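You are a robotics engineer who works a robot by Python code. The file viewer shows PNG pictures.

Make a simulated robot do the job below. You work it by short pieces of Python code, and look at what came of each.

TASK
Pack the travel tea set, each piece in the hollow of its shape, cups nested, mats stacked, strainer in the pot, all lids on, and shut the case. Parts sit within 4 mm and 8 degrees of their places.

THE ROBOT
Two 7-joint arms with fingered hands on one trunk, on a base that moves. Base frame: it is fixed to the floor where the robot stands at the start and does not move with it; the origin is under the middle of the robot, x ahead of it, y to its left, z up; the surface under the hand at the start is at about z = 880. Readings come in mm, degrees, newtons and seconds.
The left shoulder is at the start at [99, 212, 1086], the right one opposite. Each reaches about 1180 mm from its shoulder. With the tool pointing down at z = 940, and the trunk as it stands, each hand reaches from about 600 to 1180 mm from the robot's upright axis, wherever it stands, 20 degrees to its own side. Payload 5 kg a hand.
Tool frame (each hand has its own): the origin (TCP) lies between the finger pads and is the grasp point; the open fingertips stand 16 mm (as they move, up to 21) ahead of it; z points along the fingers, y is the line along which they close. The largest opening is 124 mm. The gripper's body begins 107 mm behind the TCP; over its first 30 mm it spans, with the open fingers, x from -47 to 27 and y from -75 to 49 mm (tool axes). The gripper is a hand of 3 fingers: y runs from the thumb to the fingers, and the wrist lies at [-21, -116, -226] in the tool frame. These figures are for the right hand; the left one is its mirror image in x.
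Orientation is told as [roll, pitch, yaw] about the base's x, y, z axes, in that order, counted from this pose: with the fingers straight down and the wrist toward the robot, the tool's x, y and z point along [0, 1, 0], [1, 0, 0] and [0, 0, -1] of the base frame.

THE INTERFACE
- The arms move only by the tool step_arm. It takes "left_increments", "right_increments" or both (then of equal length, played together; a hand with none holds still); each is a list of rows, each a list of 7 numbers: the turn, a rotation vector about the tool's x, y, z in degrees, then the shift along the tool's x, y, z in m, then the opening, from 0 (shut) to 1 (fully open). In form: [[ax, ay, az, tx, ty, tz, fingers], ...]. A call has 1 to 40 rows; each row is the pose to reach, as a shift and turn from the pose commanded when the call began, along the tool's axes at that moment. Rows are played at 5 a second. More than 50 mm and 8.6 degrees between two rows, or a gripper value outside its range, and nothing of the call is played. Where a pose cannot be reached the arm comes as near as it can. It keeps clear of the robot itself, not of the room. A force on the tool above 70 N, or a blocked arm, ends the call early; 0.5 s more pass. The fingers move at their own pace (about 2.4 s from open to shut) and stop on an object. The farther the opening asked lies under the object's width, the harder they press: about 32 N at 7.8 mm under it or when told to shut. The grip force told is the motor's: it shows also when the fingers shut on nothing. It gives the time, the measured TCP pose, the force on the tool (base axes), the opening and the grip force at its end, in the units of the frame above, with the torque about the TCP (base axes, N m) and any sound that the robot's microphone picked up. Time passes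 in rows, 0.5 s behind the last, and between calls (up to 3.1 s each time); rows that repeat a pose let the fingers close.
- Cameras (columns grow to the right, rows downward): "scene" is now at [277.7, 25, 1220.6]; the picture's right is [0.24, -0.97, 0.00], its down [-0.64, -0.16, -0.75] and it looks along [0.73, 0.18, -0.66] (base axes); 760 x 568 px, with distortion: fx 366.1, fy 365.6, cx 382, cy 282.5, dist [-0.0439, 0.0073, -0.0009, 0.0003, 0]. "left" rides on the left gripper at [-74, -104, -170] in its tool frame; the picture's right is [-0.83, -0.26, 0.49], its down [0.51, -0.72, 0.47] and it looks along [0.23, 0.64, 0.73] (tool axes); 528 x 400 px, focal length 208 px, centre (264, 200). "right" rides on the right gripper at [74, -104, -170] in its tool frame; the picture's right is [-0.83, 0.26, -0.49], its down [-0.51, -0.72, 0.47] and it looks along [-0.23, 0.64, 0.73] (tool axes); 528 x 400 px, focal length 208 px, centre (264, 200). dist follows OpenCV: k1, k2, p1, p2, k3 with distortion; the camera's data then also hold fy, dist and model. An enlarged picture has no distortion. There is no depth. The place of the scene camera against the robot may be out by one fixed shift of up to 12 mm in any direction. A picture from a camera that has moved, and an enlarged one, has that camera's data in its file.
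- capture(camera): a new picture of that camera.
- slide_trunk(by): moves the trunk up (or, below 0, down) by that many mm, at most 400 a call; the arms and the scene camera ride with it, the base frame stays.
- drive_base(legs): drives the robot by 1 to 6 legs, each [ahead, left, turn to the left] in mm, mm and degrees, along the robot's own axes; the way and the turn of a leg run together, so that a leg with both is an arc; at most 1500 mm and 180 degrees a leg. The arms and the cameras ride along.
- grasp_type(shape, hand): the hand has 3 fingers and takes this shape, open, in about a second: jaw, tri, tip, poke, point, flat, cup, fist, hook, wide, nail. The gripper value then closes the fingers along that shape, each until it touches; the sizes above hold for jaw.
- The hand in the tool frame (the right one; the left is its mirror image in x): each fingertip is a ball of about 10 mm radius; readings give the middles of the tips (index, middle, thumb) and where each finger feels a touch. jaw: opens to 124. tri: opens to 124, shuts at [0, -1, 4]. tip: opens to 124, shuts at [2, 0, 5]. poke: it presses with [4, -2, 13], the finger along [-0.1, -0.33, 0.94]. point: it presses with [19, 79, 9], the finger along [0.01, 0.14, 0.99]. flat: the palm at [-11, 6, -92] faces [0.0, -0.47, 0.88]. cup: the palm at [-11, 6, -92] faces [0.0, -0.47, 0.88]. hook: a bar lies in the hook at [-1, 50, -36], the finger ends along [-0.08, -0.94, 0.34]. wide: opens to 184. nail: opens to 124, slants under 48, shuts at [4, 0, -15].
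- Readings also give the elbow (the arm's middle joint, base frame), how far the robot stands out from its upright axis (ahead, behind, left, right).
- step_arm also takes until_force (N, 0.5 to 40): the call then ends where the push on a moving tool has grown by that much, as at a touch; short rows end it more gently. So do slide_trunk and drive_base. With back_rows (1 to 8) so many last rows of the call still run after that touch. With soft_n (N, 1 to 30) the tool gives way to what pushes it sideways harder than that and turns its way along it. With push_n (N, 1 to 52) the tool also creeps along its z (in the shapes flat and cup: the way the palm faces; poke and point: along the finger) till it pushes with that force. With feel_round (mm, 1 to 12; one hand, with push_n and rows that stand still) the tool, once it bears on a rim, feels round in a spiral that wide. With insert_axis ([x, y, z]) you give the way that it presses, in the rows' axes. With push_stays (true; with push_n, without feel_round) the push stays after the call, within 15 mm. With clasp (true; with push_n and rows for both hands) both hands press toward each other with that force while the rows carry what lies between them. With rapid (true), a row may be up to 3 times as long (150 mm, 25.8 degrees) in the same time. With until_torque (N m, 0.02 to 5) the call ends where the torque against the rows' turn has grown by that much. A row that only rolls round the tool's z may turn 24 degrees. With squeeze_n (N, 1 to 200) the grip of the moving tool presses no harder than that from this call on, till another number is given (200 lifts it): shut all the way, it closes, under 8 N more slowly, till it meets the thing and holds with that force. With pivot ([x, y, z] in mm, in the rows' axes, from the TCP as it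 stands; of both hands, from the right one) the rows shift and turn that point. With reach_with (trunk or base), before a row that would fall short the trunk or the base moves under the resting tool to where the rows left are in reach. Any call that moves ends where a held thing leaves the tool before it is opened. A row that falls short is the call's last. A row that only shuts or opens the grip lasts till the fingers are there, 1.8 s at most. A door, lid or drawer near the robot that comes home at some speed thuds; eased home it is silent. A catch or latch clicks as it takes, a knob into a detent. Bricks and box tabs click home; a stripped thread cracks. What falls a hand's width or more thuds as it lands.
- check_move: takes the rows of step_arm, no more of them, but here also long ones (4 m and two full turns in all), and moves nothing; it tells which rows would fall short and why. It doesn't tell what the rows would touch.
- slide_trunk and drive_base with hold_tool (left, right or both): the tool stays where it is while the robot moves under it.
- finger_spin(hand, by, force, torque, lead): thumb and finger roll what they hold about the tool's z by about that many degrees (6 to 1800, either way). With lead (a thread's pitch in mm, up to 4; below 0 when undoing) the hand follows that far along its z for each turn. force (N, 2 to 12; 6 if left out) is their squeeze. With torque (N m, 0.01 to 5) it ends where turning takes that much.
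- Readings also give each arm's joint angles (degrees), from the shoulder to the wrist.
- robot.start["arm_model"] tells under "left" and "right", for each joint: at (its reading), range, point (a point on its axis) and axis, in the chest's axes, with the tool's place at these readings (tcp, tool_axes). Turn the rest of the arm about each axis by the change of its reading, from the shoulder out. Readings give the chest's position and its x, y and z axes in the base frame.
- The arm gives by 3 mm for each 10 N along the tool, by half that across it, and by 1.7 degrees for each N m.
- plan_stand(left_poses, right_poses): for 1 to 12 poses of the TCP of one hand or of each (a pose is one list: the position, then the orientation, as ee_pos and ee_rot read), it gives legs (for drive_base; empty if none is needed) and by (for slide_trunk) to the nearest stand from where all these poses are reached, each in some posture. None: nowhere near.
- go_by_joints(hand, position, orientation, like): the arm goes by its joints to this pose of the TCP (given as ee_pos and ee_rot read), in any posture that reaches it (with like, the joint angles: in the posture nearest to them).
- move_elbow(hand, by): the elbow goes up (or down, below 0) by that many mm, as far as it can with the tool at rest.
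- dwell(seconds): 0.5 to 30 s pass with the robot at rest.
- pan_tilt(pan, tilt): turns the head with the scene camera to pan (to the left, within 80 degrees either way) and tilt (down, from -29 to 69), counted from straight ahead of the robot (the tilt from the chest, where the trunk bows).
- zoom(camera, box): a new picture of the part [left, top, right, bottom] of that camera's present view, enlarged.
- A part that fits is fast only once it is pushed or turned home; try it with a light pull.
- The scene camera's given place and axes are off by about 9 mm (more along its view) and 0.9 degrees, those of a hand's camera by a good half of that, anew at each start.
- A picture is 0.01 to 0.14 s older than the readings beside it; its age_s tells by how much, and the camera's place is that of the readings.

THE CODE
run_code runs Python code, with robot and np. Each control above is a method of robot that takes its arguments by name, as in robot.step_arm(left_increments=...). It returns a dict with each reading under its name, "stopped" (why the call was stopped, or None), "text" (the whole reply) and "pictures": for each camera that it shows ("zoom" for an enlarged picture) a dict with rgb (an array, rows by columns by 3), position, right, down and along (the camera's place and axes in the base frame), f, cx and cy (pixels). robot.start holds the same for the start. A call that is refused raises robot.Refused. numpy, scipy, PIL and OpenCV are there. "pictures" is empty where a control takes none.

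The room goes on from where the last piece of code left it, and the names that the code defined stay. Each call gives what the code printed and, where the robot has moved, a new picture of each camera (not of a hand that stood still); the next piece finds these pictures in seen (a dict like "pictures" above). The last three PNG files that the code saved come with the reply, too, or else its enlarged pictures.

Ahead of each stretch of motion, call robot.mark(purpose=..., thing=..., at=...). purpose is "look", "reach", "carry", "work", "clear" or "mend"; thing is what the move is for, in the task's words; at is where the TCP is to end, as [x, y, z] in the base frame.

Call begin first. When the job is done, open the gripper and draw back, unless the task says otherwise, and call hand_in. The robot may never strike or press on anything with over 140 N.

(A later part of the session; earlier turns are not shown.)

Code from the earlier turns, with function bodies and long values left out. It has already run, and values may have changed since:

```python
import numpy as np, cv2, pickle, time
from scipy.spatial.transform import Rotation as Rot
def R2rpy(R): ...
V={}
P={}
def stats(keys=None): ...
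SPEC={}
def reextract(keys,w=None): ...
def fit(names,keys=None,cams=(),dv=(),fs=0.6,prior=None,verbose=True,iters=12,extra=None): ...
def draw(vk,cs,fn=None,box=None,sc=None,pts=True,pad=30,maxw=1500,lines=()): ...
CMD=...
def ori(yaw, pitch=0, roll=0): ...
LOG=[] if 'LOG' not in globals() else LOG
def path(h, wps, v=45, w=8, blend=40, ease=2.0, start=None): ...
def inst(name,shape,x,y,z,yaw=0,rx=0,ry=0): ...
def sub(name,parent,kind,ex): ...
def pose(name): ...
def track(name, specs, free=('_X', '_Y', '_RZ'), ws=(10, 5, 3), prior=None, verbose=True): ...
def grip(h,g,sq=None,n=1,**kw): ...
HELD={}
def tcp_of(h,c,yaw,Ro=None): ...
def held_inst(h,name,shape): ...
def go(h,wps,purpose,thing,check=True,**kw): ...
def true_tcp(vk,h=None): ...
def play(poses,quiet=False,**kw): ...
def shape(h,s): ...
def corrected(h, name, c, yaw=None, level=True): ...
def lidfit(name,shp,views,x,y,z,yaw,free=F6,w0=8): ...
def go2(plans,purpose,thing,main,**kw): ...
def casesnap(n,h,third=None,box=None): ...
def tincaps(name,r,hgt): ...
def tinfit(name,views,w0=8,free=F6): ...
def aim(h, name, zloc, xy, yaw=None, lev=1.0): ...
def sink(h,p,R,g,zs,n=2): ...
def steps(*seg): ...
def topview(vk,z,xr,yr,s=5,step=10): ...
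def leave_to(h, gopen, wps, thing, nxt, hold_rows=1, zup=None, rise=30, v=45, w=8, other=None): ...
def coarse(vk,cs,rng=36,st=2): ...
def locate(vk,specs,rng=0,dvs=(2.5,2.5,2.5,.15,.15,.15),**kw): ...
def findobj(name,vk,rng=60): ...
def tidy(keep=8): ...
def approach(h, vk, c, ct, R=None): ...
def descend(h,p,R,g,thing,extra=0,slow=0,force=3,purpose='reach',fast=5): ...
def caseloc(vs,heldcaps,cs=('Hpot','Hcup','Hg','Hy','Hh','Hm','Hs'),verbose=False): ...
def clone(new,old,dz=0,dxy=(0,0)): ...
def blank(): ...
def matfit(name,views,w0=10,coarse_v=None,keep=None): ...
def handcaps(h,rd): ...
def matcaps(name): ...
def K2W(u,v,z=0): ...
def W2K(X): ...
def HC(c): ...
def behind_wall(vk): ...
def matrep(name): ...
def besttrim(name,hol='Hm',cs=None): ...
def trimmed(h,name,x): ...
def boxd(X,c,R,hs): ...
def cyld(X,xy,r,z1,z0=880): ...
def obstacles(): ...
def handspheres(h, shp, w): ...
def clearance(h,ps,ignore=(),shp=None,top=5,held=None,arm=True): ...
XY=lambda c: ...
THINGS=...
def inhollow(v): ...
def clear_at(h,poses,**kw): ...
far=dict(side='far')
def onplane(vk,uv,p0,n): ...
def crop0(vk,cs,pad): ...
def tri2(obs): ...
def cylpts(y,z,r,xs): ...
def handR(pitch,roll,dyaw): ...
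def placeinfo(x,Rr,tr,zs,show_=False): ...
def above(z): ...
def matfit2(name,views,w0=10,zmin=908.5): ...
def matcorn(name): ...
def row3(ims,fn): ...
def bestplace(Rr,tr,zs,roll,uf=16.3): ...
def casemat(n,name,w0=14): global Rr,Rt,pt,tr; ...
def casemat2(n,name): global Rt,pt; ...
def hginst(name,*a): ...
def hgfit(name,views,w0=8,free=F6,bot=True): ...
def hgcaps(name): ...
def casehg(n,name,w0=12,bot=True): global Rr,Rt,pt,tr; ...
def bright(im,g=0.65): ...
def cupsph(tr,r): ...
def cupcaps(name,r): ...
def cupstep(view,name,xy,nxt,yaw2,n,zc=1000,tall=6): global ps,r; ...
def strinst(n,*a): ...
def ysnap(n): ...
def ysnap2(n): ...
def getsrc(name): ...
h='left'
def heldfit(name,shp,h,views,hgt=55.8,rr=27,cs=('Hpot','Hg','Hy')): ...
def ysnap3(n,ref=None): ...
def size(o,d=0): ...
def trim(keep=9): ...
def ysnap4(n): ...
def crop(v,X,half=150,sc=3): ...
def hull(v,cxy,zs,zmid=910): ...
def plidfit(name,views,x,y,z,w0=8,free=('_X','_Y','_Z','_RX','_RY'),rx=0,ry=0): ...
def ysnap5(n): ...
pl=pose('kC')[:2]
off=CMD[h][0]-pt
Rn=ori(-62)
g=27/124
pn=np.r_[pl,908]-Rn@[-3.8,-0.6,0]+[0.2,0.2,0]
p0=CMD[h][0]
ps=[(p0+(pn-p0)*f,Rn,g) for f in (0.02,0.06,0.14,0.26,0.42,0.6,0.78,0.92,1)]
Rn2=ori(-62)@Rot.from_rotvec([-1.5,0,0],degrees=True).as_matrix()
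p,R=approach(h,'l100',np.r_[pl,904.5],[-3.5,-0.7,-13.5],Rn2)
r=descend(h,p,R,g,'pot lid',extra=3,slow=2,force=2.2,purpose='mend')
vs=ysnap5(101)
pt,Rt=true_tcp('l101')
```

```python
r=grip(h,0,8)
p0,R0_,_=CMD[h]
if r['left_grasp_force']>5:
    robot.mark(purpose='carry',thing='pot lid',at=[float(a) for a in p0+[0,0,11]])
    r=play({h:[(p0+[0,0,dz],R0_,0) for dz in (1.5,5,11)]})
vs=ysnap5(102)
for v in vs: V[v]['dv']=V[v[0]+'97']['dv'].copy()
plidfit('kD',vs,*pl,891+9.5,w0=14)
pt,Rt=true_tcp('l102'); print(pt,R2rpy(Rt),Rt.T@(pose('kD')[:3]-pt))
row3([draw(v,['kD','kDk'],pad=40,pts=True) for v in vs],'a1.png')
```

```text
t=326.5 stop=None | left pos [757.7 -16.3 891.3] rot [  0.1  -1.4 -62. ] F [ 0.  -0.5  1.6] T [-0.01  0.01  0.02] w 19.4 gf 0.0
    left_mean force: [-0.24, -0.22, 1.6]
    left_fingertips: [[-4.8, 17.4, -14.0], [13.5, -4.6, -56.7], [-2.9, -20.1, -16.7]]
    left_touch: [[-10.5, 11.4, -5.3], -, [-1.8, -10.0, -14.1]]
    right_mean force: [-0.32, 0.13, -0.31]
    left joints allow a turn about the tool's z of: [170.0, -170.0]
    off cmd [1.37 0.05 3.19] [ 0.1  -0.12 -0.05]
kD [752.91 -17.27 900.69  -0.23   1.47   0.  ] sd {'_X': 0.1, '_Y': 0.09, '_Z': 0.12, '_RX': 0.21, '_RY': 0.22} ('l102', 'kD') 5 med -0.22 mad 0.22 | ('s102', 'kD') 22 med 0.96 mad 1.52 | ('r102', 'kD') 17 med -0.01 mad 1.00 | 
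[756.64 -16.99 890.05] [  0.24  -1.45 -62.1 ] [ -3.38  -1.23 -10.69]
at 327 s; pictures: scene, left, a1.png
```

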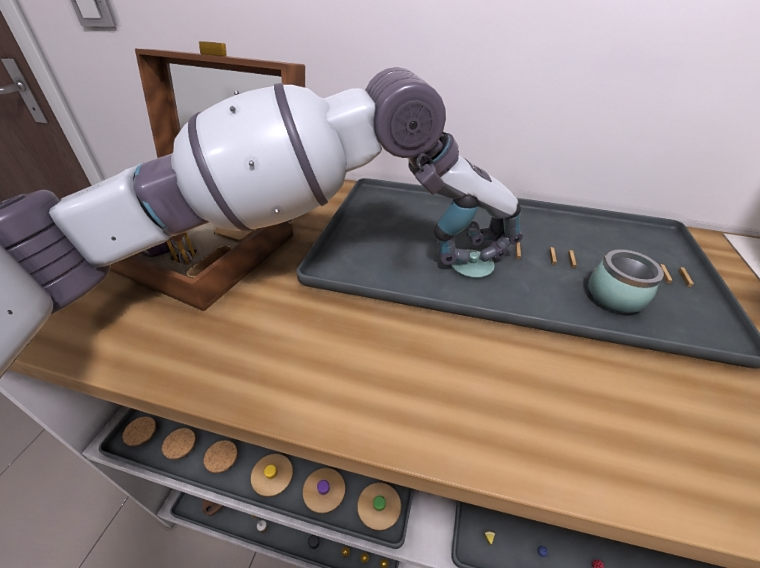

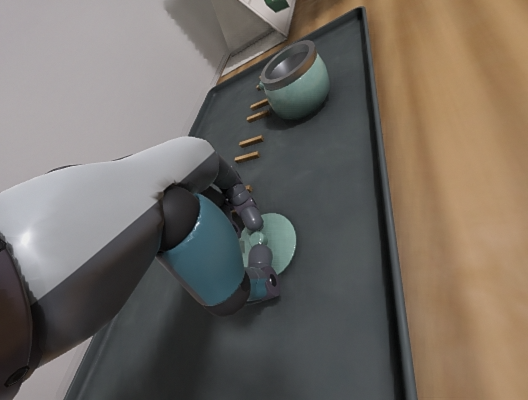

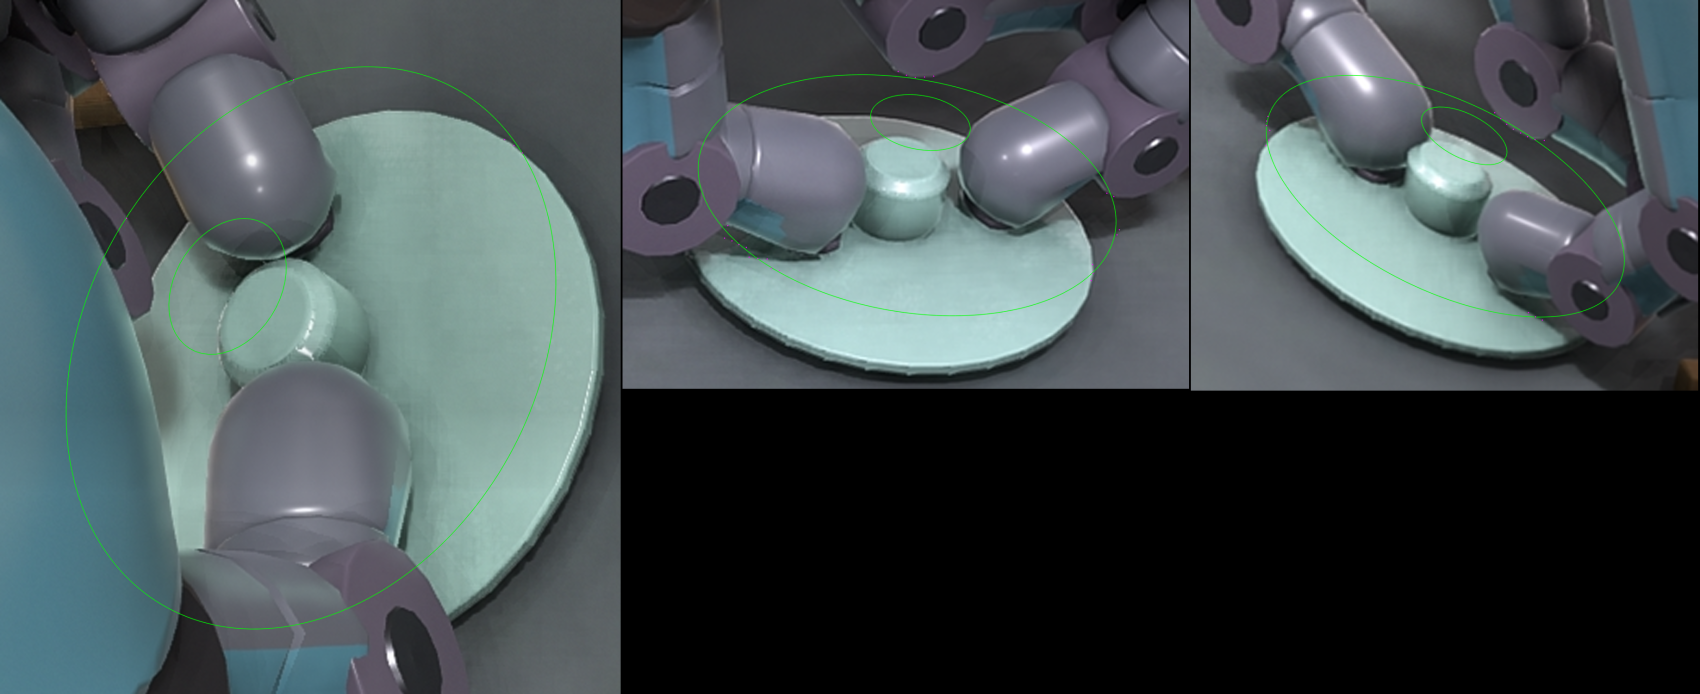

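```python
r=grip(h,0,8,n=3)
vs=ysnap5(103)
for v in vs: V[v]['dv']=V[v[0]+'97']['dv'].copy()
plidfit('kD',vs,*pl,891,w0=8)
pt,Rt=true_tcp('l103'); print(pt,R2rpy(Rt),Rt.T@(pose('kD')[:3]-pt))
row3([draw(v,['kD','kDk'],pad=40,pts=False) for v in vs],'a1.png')
```

```text
t=327.6 stop=None | left pos [757.6 -15.8 891. ] rot [  0.1  -1.4 -62. ] F [0.6 0.2 1. ] T [0.02 0.   0.  ] w 10.7 gf 7.9
    left_mean force: [0.01, 0.05, 2.28]
    left_fingertips: [[-6.3, 11.8, -15.2], [12.3, -4.8, -64.9], [-3.0, -18.5, -16.7]]
    left_touch: [[-6.2, 4.8, -12.4], -, [-3.3, -9.7, -14.8]]
    right_mean force: [-0.24, 0.07, -0.01]
    left joints allow a turn about the tool's z of: [170.0, -170.0]
    off cmd [1.27 0.55 2.89] [ 0.1  -0.12 -0.05]
kD [751.89 -15.26 891.09  -0.11  -0.09   0.  ] sd {'_X': 0.07, '_Y': 0.05, '_Z': 0.09, '_RX': 0.16, '_RY': 0.16} ('l103', 'kD') 68 med 0.11 mad 0.23 | ('s103', 'kD') 83 med -0.15 mad 0.23 | ('r103', 'kD') 83 med -0.15 mad 0.28 | 
[756.49 -16.56 889.81] [  0.23  -1.44 -62.09] [-3.45 -3.27 -1.38]
at 328 s; pictures: scene, left, a1.png
```

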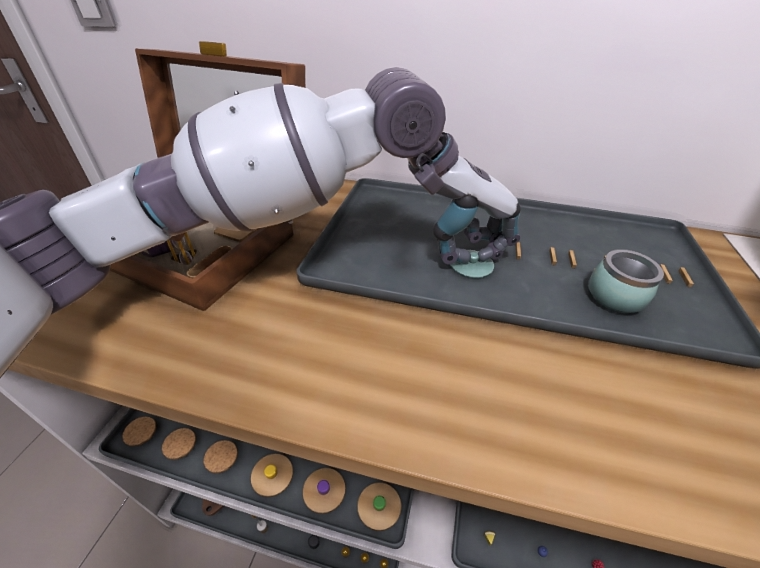

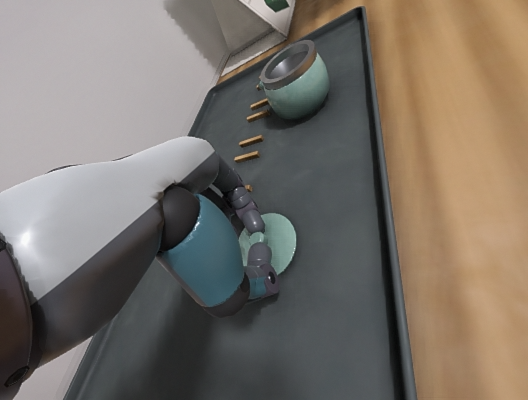

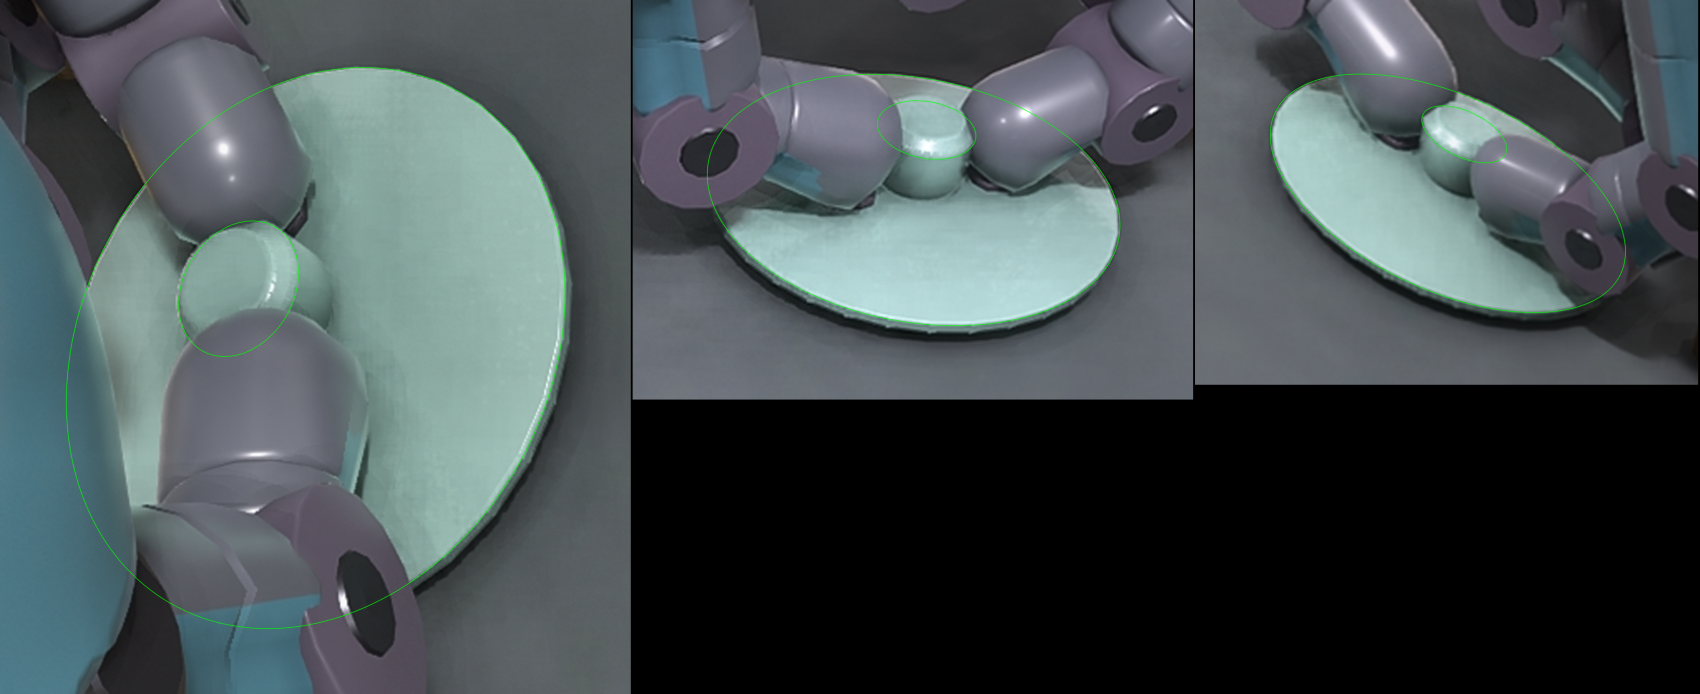

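```python
p0,R0_,_=CMD[h]
robot.mark(purpose='carry',thing='pot lid',at=[float(a) for a in p0+[0,0,12]])
r=play({h:[(p0+[0,0,dz],R0_,0) for dz in (1.5,4,8,12)]})
vs=ysnap5(104)
for v in vs: V[v]['dv']=V[v[0]+'97']['dv'].copy()
plidfit('kD',vs,*pose('kD')[:2],891+(9 if not r['stopped'] else 0),w0=14)
pt,Rt=true_tcp('l104'); print(pt,R2rpy(Rt),Rt.T@(pose('kD')[:3]-pt))
row3([draw(v,['kD','kDk'],pad=40,pts=True) for v in vs],'a1.png')
```

```text
t=328.8 stop=None | left pos [756.5 -16.1 899.3] rot [  0.1  -1.4 -62. ] F [ 0.3 -0.3 -0.5] T [0.02 0.04 0.01] w 10.0 gf 7.9
    left_fingertips: [[-6.2, 13.1, -14.0], [12.1, -2.7, -70.4], [-3.1, -16.5, -16.9]]
    left_touch: [[-5.2, 4.9, -14.8], -, [-3.2, -9.8, -15.7]]
    left joints allow a turn about the tool's z of: [170.0, -170.0]
    off cmd [ 0.17  0.25 -0.81] [ 0.1  -0.12 -0.05]
kD [751.23 -16.86 901.68  -0.06  -1.4    0.  ] sd {'_X': 0.08, '_Y': 0.06, '_Z': 0.1, '_RX': 0.19, '_RY': 0.18} ('l104', 'kD') 67 med 0.06 mad 0.30 | ('s104', 'kD') 73 med -0.09 mad 0.53 | ('r104', 'kD') 84 med 0.11 mad 0.97 | 
[756.57 -18.74 899.88] [  0.23  -1.43 -62.1 ] [-3.82 -4.12 -1.91]
at 329 s; pictures: scene, left, a1.png
```

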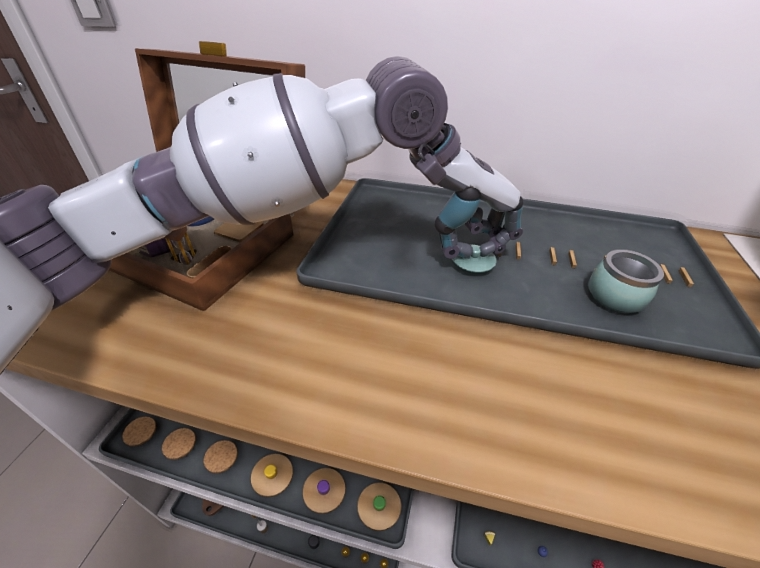

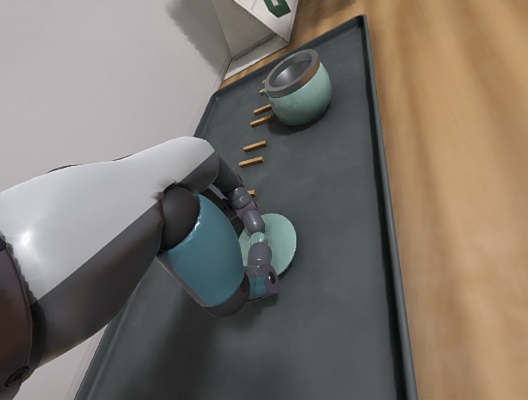

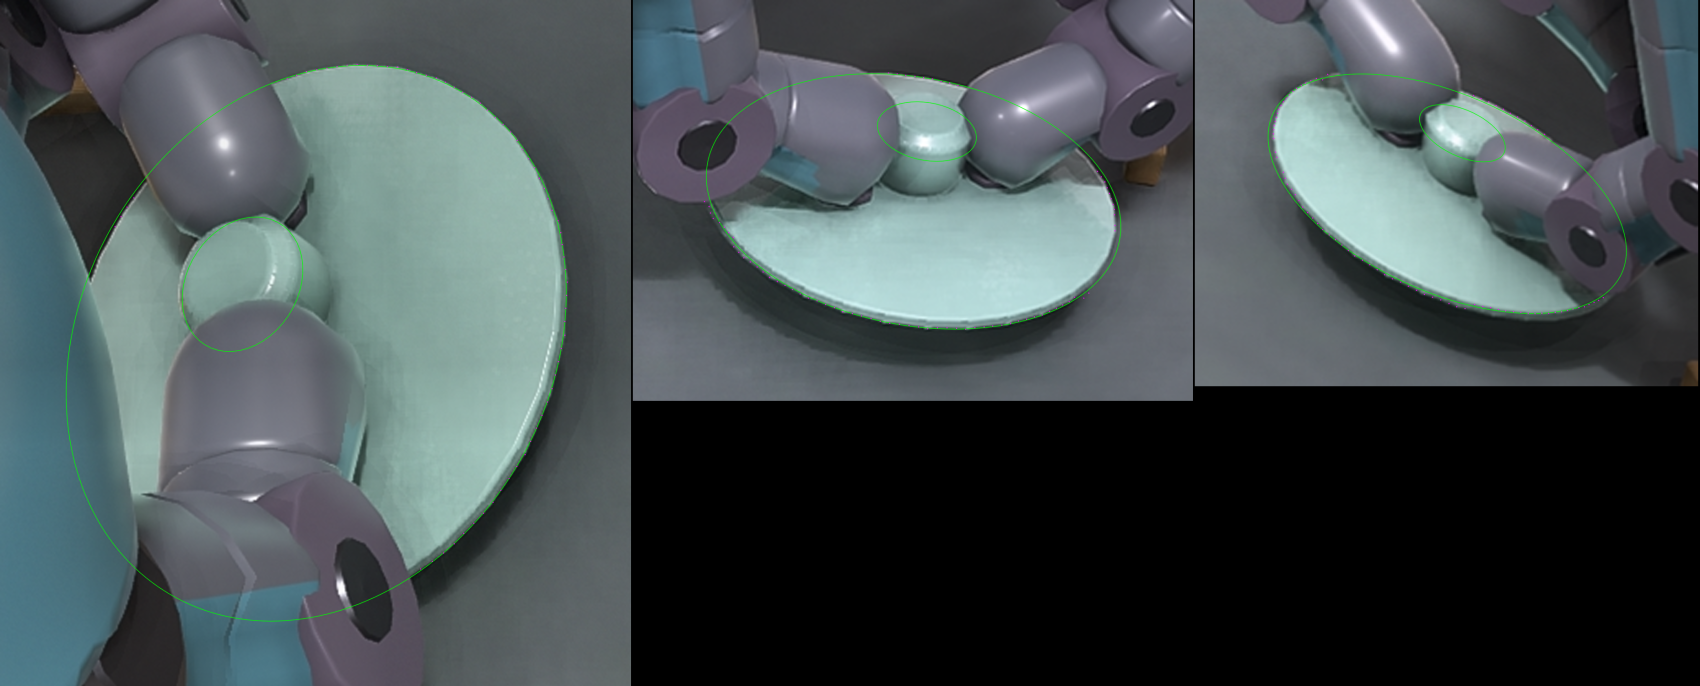

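```python
P['plb_z']=-1.8; P['plb_r']=34.0
inst('kA','plid',752.78,-16.44,890.97); sub('kAb','kA','circ',[0,0,'plb_z','plid_r'])
v97=['l97','s97','r97']
sp={**{(v,'kAb'):dict(side='near',thr=2) for v in v97}}
SPEC.update(sp)
for w in (3,2): reextract(sp,w); fit(['plb_z'],sp,verbose=False)
print(P['plb_z']); stats(sp)
def plidfit(name,views,x,y,z,w0=8,free=('_X','_Y','_Z','_RX','_RY'),rx=0,ry=0):
    inst(name,'plid',x,y,z,0,rx,ry); sub(name+'k',name,'circ',[0,0,13.5,8.0]); sub(name+'b',name,'circ',[0,0,'plb_z','plid_r'])
    track(name,{**{(v,name):dict(thr=2,side='far') for v in views},**{(v,name+'b'):dict(thr=2,side='near') for v in views}},free=free,ws=(w0,4,2.5,2))
locate('l104',{'sC':{}},dvs=(2,2,2,.1,.1,.1),verbose=False); locate('r104',{'sC':far},dvs=(2,2,2,.2,.2,.2),verbose=False); print(V['l104']['dv'],V['r104']['dv'])
plidfit('kD',vs,*pose('kD')[:3],w0=6)
pt,Rt=true_tcp('l104'); print(pt,R2rpy(Rt),Rt.T@(pose('kD')[:3]-pt))
row3([draw(v,['kD','kDb','kDk'],pad=40,pts=True) for v in vs],'a1.png')
```

```text
-1.5647360923957063
('l97', 'kAb') 38 med -0.58 mad 0.58 | ('s97', 'kAb') 54 med 0.09 mad 0.19 | ('r97', 'kAb') 57 med -0.19 mad 0.31 | 
[-0.97  0.95 -1.13 -0.01  0.   -0.01] [-1.01  0.24 -0.81 -0.02 -0.1  -0.02]
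kD [751.77 -16.02 902.17   0.86  -0.14   0.  ] sd {'_X': 0.07, '_Y': 0.06, '_Z': 0.06, '_RX': 0.11, '_RY': 0.1} ('s104', 'kD') 20 med -0.12 mad 0.26 | ('r104', 'kD') 24 med 0.12 mad 0.13 | ('l104', 'kDb') 22 med -0.36 mad 0.92 | ('s104', 'kDb') 54 med 0.17 mad 0.28 | ('r104', 'kDb') 58 med -0.02 mad 0.21 | 
[757.06 -16.42 900.06] [  0.16  -1.48 -62.05] [-4.47 -2.78 -2.19]
at 329 s; pictures: a1.png
```

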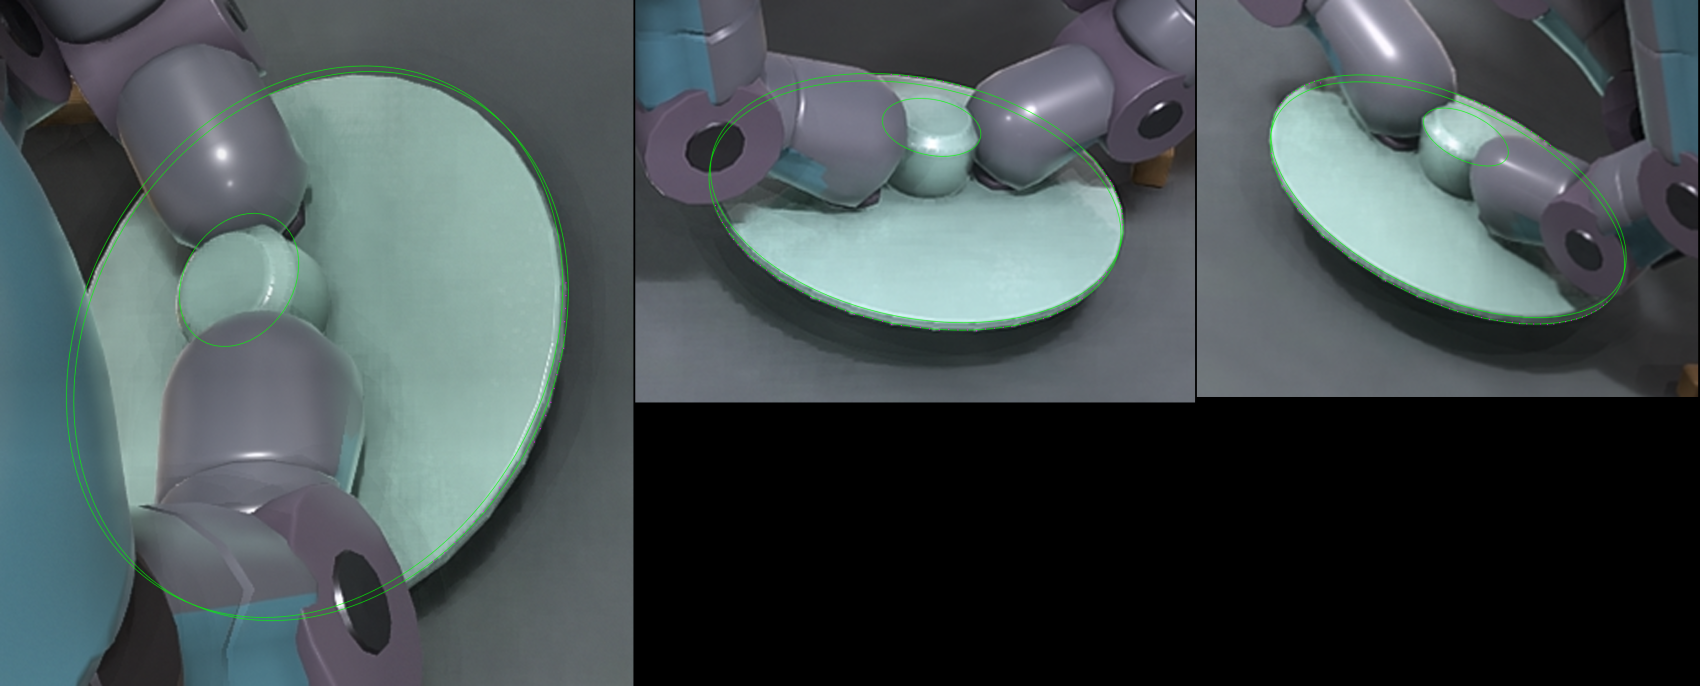

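```python
THINGS.pop('plid')
Ro=np.eye(3); HELD[h]=(Rt.T@Ro,np.array([-3.9,-3.2,-2.0]))
sxy=pose('sC')[:2]; print(pose('sC'),sxy)
ph,Rh=tcp_of(h,np.r_[sxy,958.5],17); print(ph,R2rpy(Rh))
p0,R0_,_=CMD[h]
held=[[-3.9+28*np.cos(a),-3.2+28*np.sin(a),-3,6] for a in np.arange(0,6.2,0.5)]
wps=[(p0+[-2,-10,35],R0_,0,25),(np.array([742,-120,972.]),ori(-52,-1.4),0,50),(ph+[0,4,12],Rh,0,10),(ph,Rh,0)]
ps=path(h,wps,v=26,ease=3); print(len(ps)); c=clearance(h,ps,held=held,top=6)
r=go(h,wps,'carry','pot lid',v=26,ease=3); print(r['left_elbow'])
vs=ysnap5(105); held_inst(h,'kE','plid')
row3([draw(v,['kE','sC'],pad=70,pts=False) for v in vs],'a1.png')
```

```text
[ 728.23 -221.11  946.96   -0.04    0.03    0.  ] [ 728.23 -221.11]
[ 733.29 -220.65  956.59] [  0.16  -1.48 -45.05]
13
clear: pot 6 r13 (-10, -31, -3) | table 16 r1 (4, -30, -3) | wallF 55 r1 arm | hg 58 r1 arm | wallR 64 r1 arm | rimF 71 r1 (-30, -13, -3)
13 rows: every row is in reach
t=331.7 stop=None | left pos [ 734.4 -220.2  956.5] rot [  0.   -1.6 -45.1] F [-1.1 -0.7 -1. ] T [-0.03 -0.01  0.  ] w 10.0 gf 8.1
    left_fingertips: [[-6.2, 13.1, -14.0], [12.1, -2.7, -70.4], [-3.1, -16.5, -16.9]]
    left_touch: [[-4.9, 5.1, -15.0], -, [-2.9, -10.1, -16.0]]
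    left joints allow a turn about the tool's z of: [180.0, -160.0]
    off cmd [ 1.11  0.45 -0.09] [-0.19  0.02 -0.05]
[568.9, 296.8, 1056.4]
at 332 s; pictures: scene, left, a1.png
```

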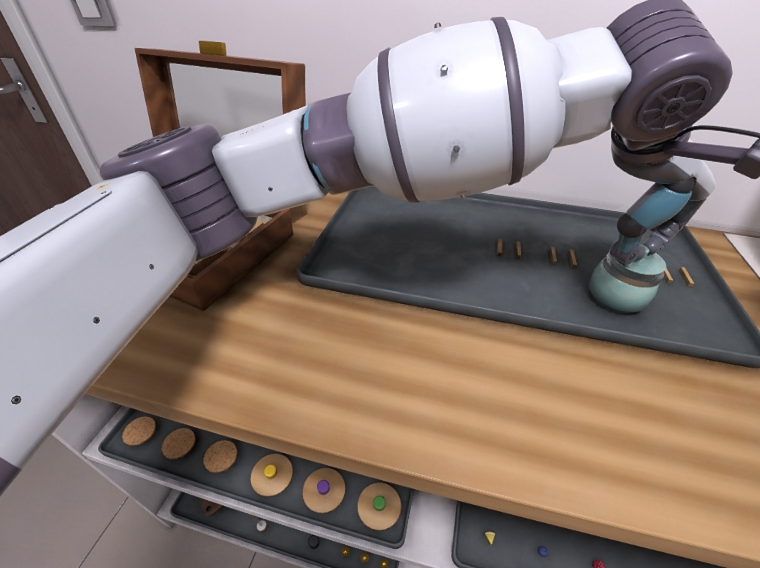

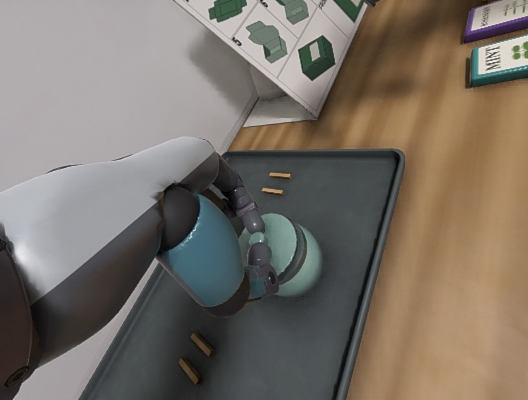

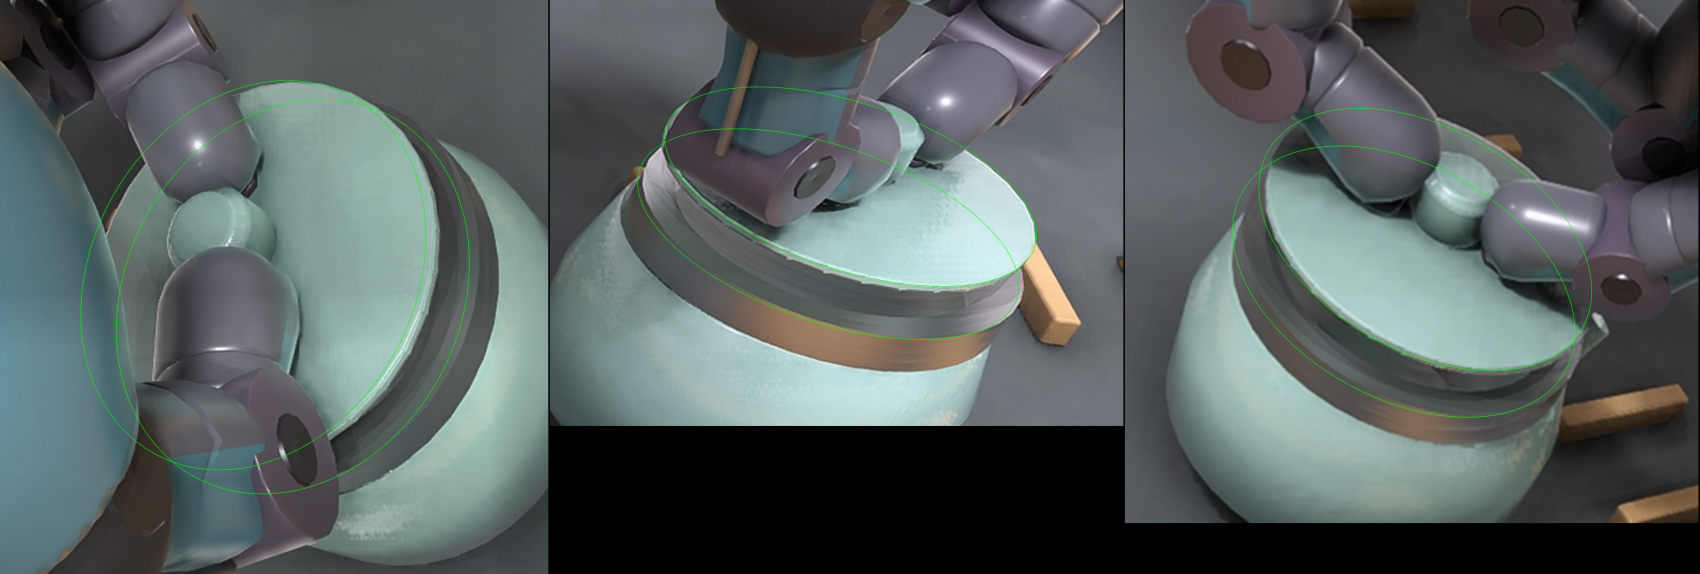

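```python
sub('sCb','sC','circ',[0,0,-8.8,'str_r']); print(P['str_r'])
for v in vs: V[v]['dv']=V[v[0]+'97']['dv'].copy()
V['r105']['dv']=V['r104']['dv'].copy()
nr=dict(side='near',thr=1.5)
locate('s105',{'sC':nr,'sCb':nr},dvs=(.4,.4,.4,.02,.02,.02),verbose=False)
locate('l105',{'sC':nr,'sCb':nr},dvs=(2,2,2,.05,.05,.05),verbose=False)
locate('r105',{'sC':nr,'sCb':nr},dvs=(2,2,2,.1,.1,.1),verbose=False)
print([V[v]['dv'] for v in vs])
plidfit('kE',vs,*pose('kE')[:3],w0=8)
pt,Rt=true_tcp('l105'); print(pt,R2rpy(Rt),Rt.T@(pose('kE')[:3]-pt))
row3([draw(v,['kE','kEb','sC','sCb'],pad=30,pts=True) for v in vs],'a1.png')
```

```text
35.508228797315184
[array([-1.64,  0.86, -0.21,  0.  , -0.  , -0.  ]), array([-0.53,  0.18,  0.38, -0.  , -0.02,  0.  ]), array([-1.33,  0.36, -1.25, -0.  , -0.03, -0.01])]
kE [ 729.24 -219.74  958.26    0.74    0.      0.  ] sd {'_X': 0.06, '_Y': 0.04, '_Z': 0.06, '_RX': 0.09, '_RY': 0.1} ('l105', 'kE') 21 med -0.48 mad 0.48 | ('s105', 'kE') 28 med 0.28 mad 0.35 | ('r105', 'kE') 16 med -0.01 mad 0.10 | ('l105', 'kEb') 36 med -0.02 mad 0.23 | ('s105', 'kEb') 59 med -0.06 mad 0.35 | ('r105', 'kEb') 59 med 0.12 mad 0.57 | 
[ 734.78 -219.92  955.83] [  0.01  -1.61 -45.03] [-3.79 -3.97 -2.55]
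at 332 s; pictures: a1.png
```

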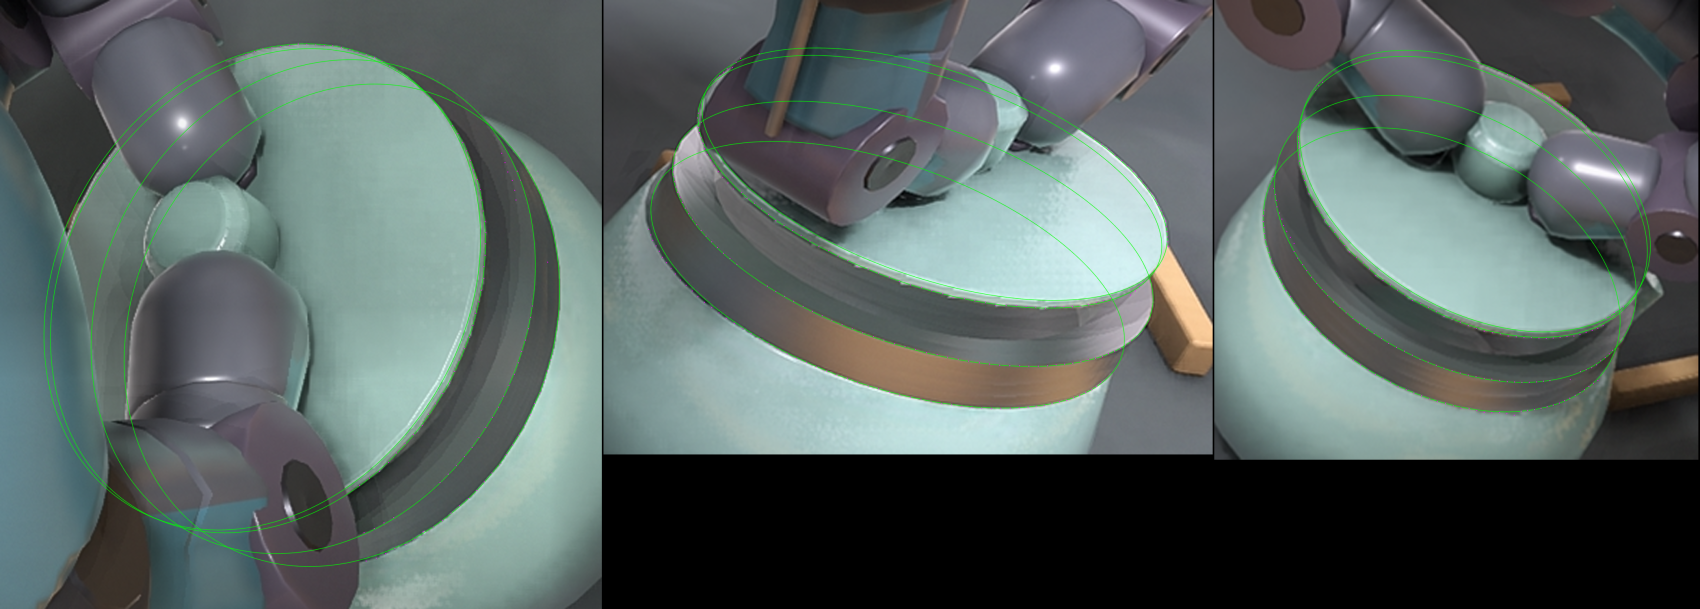

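```python
p,R,zb=aim(h,'kE',-4.8,sxy,None,lev=.7); print(p,R2rpy(R),zb)
d=pose('kE')[2]-948.55
zs=steps((2,1),(d-4.5,1.4),(d+3,0.9))
robot.mark(purpose='carry',thing='pot lid',at=[float(p[0]),float(p[1]),float(p[2]-d)])
r=play({h:sink(h,p,R,0,zs)},until_force=2.5)
print(p[2]-CMD[h][0][2],d,r['left_elbow'])
def potloc(vs,prev):
    for v,pv in zip(vs,prev): V[v]['dv']=V[pv]['dv'].copy()
    locate(vs[1],{'sC':nr,'sCb':nr},dvs=(.8,.8,.4,.02,.02,.02),verbose=False)
    locate(vs[0],{'sC':nr,'sCb':nr},rng=8,dvs=(2,2,2,.05,.05,.05),verbose=False)
    locate(vs[2],{'sC':nr,'sCb':nr},dvs=(2,2,2,.1,.1,.1),verbose=False)
    print([V[v]['dv'] for v in vs])
pv=vs; vs=ysnap5(106); potloc(vs,pv)
plidfit('kF',vs,*sxy,948.6,w0=6)
row3([draw(v,['kF','kFb','sC','sCb'],pad=30,pts=True) for v in vs],'a1.png')
```

```text
[ 732.28 -222.04  956.6 ] [ -0.21  -1.85 -45.04] 953.4639032531912
t=334.9 stop=stopped in row 13 (left hand): the force on the tool changed by as much as was asked; the commanded pose now lies on the row's line, as far along as the tool got | left pos [ 732.  -221.1  947.4] rot [ -0.1  -2.  -45.2] F [ 0.1 -0.1  0. ] T [-0.03  0.02 -0.03] w 10.0 gf 7.6
    left_fingertips: [[-6.2, 13.1, -14.0], [12.1, -2.7, -70.4], [-3.1, -16.5, -16.9]]
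    left_touch: [[-6.4, 5.6, -13.9], -, [-2.5, -10.7, -15.9]]
    left joints allow a turn about the tool's z of: [180.0, -160.0]
    stopped in row 13 (left hand): the force on the tool changed by as much as was asked; the commanded pose now lies on the row's line, as far along as the tool got
    off cmd [-0.28  0.94  0.  ] [-0.03 -0.19 -0.16]
9.202543316736751 9.71350353732771 [567.3, 297.7, 1048.0]
[array([ 0.24, -0.22,  0.24,  0.  , -0.  ,  0.  ]), array([-0.92,  0.06,  0.17, -0.  , -0.01, -0.  ]), array([-1.22,  0.34, -1.51, -0.  , -0.03, -0.01])]
kF [ 726.82 -221.41  949.88    1.15    0.29    0.  ] sd {'_X': 0.06, '_Y': 0.04, '_Z': 0.06, '_RX': 0.1, '_RY': 0.11} ('l106', 'kF') 21 med 0.31 mad 0.40 | ('s106', 'kF') 30 med -0.83 mad 1.36 | ('r106', 'kF') 18 med 0.09 mad 0.27 | ('l106', 'kFb') 29 med -0.05 mad 0.16 | ('s106', 'kFb') 49 med 0.18 mad 0.74 | ('r106', 'kFb') 52 med -0.24 mad 0.48 |
at 335 s; pictures: scene, left, a1.png
```

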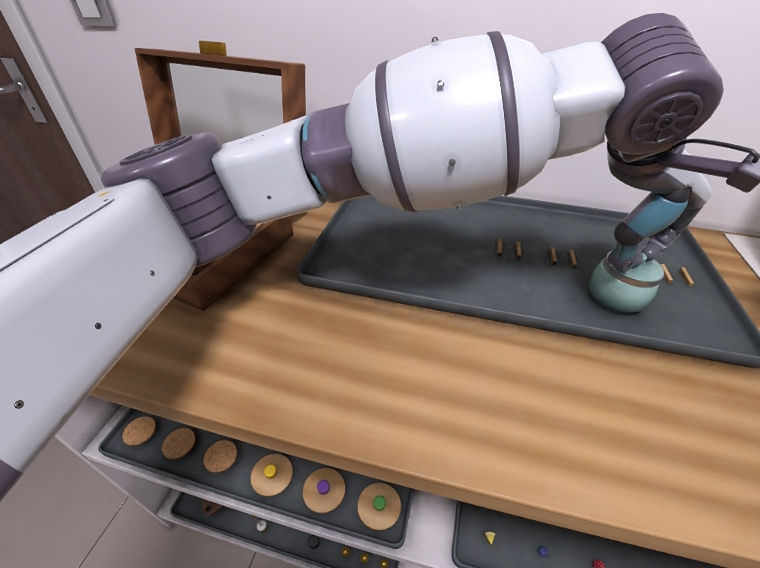

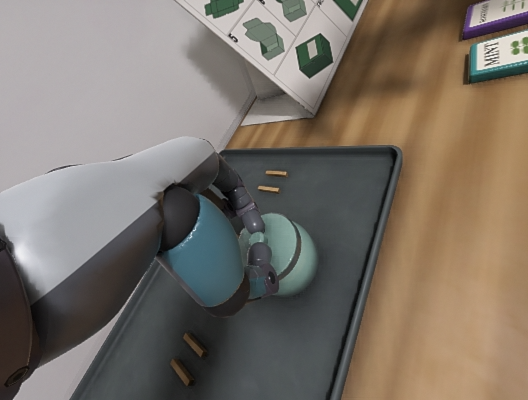

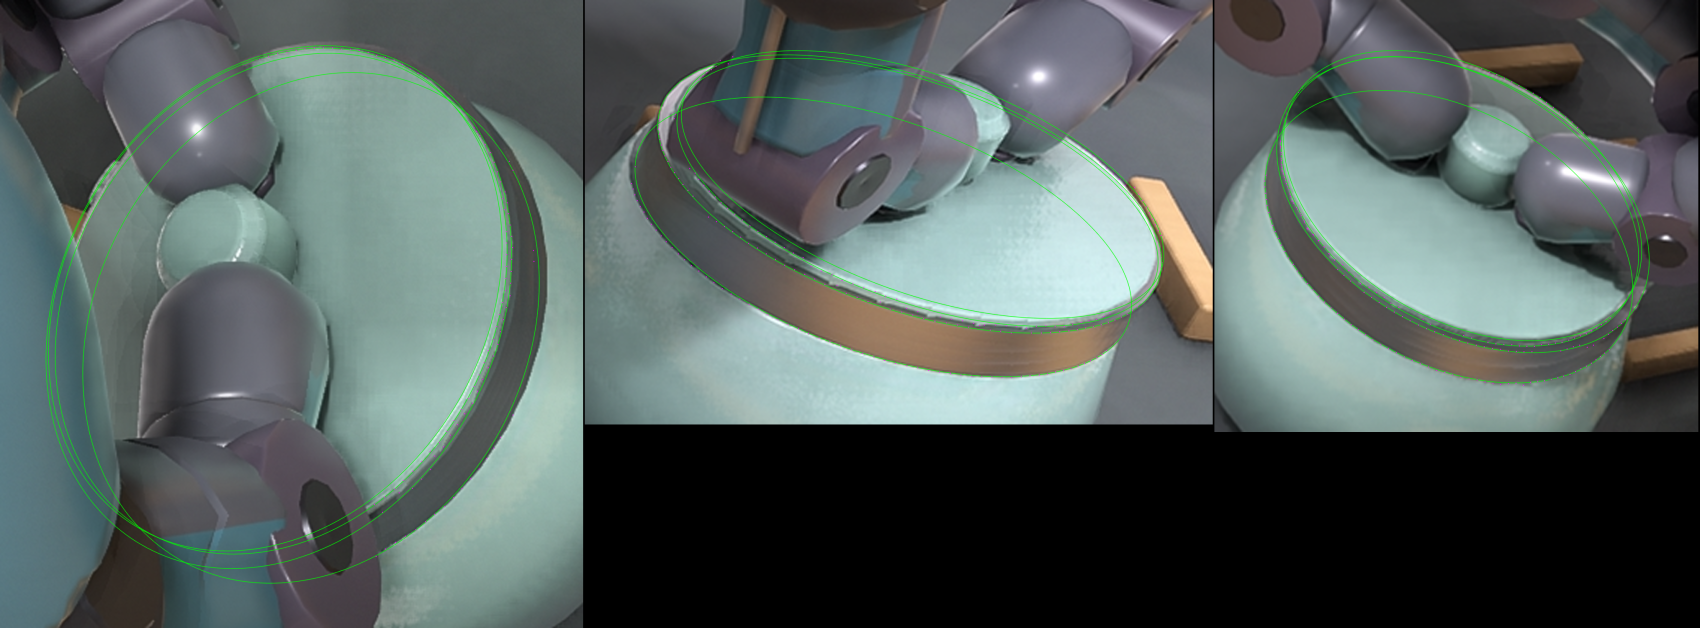

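```python
p0,R0_,_=CMD[h]
robot.mark(purpose='work',thing='pot lid',at=[float(a) for a in p0+[0.6,0,-1.5]])
r=play({h:[(p0+[0.6,0.2,-dz],R0_,0) for dz in (0.8,1.8,3,4.2,5.4,6.4)]})
pv=vs; vs=ysnap5(107); potloc(vs,pv)
plidfit('kF',vs,*sxy,948.8,w0=5)
row3([draw(v,['kF','sCb'],pad=30,pts=False) for v in vs],'a1.png')
row3([crop(v,np.r_[sxy+[-20,-15],947],130,2) for v in vs],'a2.png')
```

```text
t=336.3 stop=None | left pos [ 733.2 -221.   947. ] rot [ -0.2  -2.1 -45.1] F [-1.4 -0.1 11.1] T [-0.01  0.07  0.06] w 11.5 gf 8.3
    left_fingertips: [[-5.5, 12.5, -14.9], [12.1, -2.7, -70.4], [-3.1, -16.5, -16.9]]
    left_touch: [[-7.0, 5.7, -11.5], -, [-1.6, -10.3, -13.1]]
    left joints allow a turn about the tool's z of: [180.0, -160.0]
    off cmd [0.32 0.84 6.  ] [-0.17 -0.19 -0.06]
[array([-0.65, -0.31, -0.39,  0.  , -0.  , -0.  ]), array([-1.  ,  0.15,  0.16, -0.  , -0.01,  0.  ]), array([-1.46,  1.16, -1.7 , -0.02, -0.03, -0.02])]
kF [ 727.81 -220.91  949.32    0.59   -0.47    0.  ] sd {'_X': 0.07, '_Y': 0.05, '_Z': 0.07, '_RX': 0.1, '_RY': 0.12} ('l107', 'kF') 23 med 0.04 mad 0.30 | ('s107', 'kF') 30 med -0.07 mad 0.31 | ('r107', 'kF') 5 med 1.11 mad 1.11 | ('l107', 'kFb') 36 med -0.00 mad 0.25 | ('s107', 'kFb') 53 med 0.01 mad 0.38 | ('r107', 'kFb') 23 med -0.15 mad 0.77 | 
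l107 455 850
s107 1155 581
r107 339 442
at 336 s; pictures: scene, a1.png, a2.png
```

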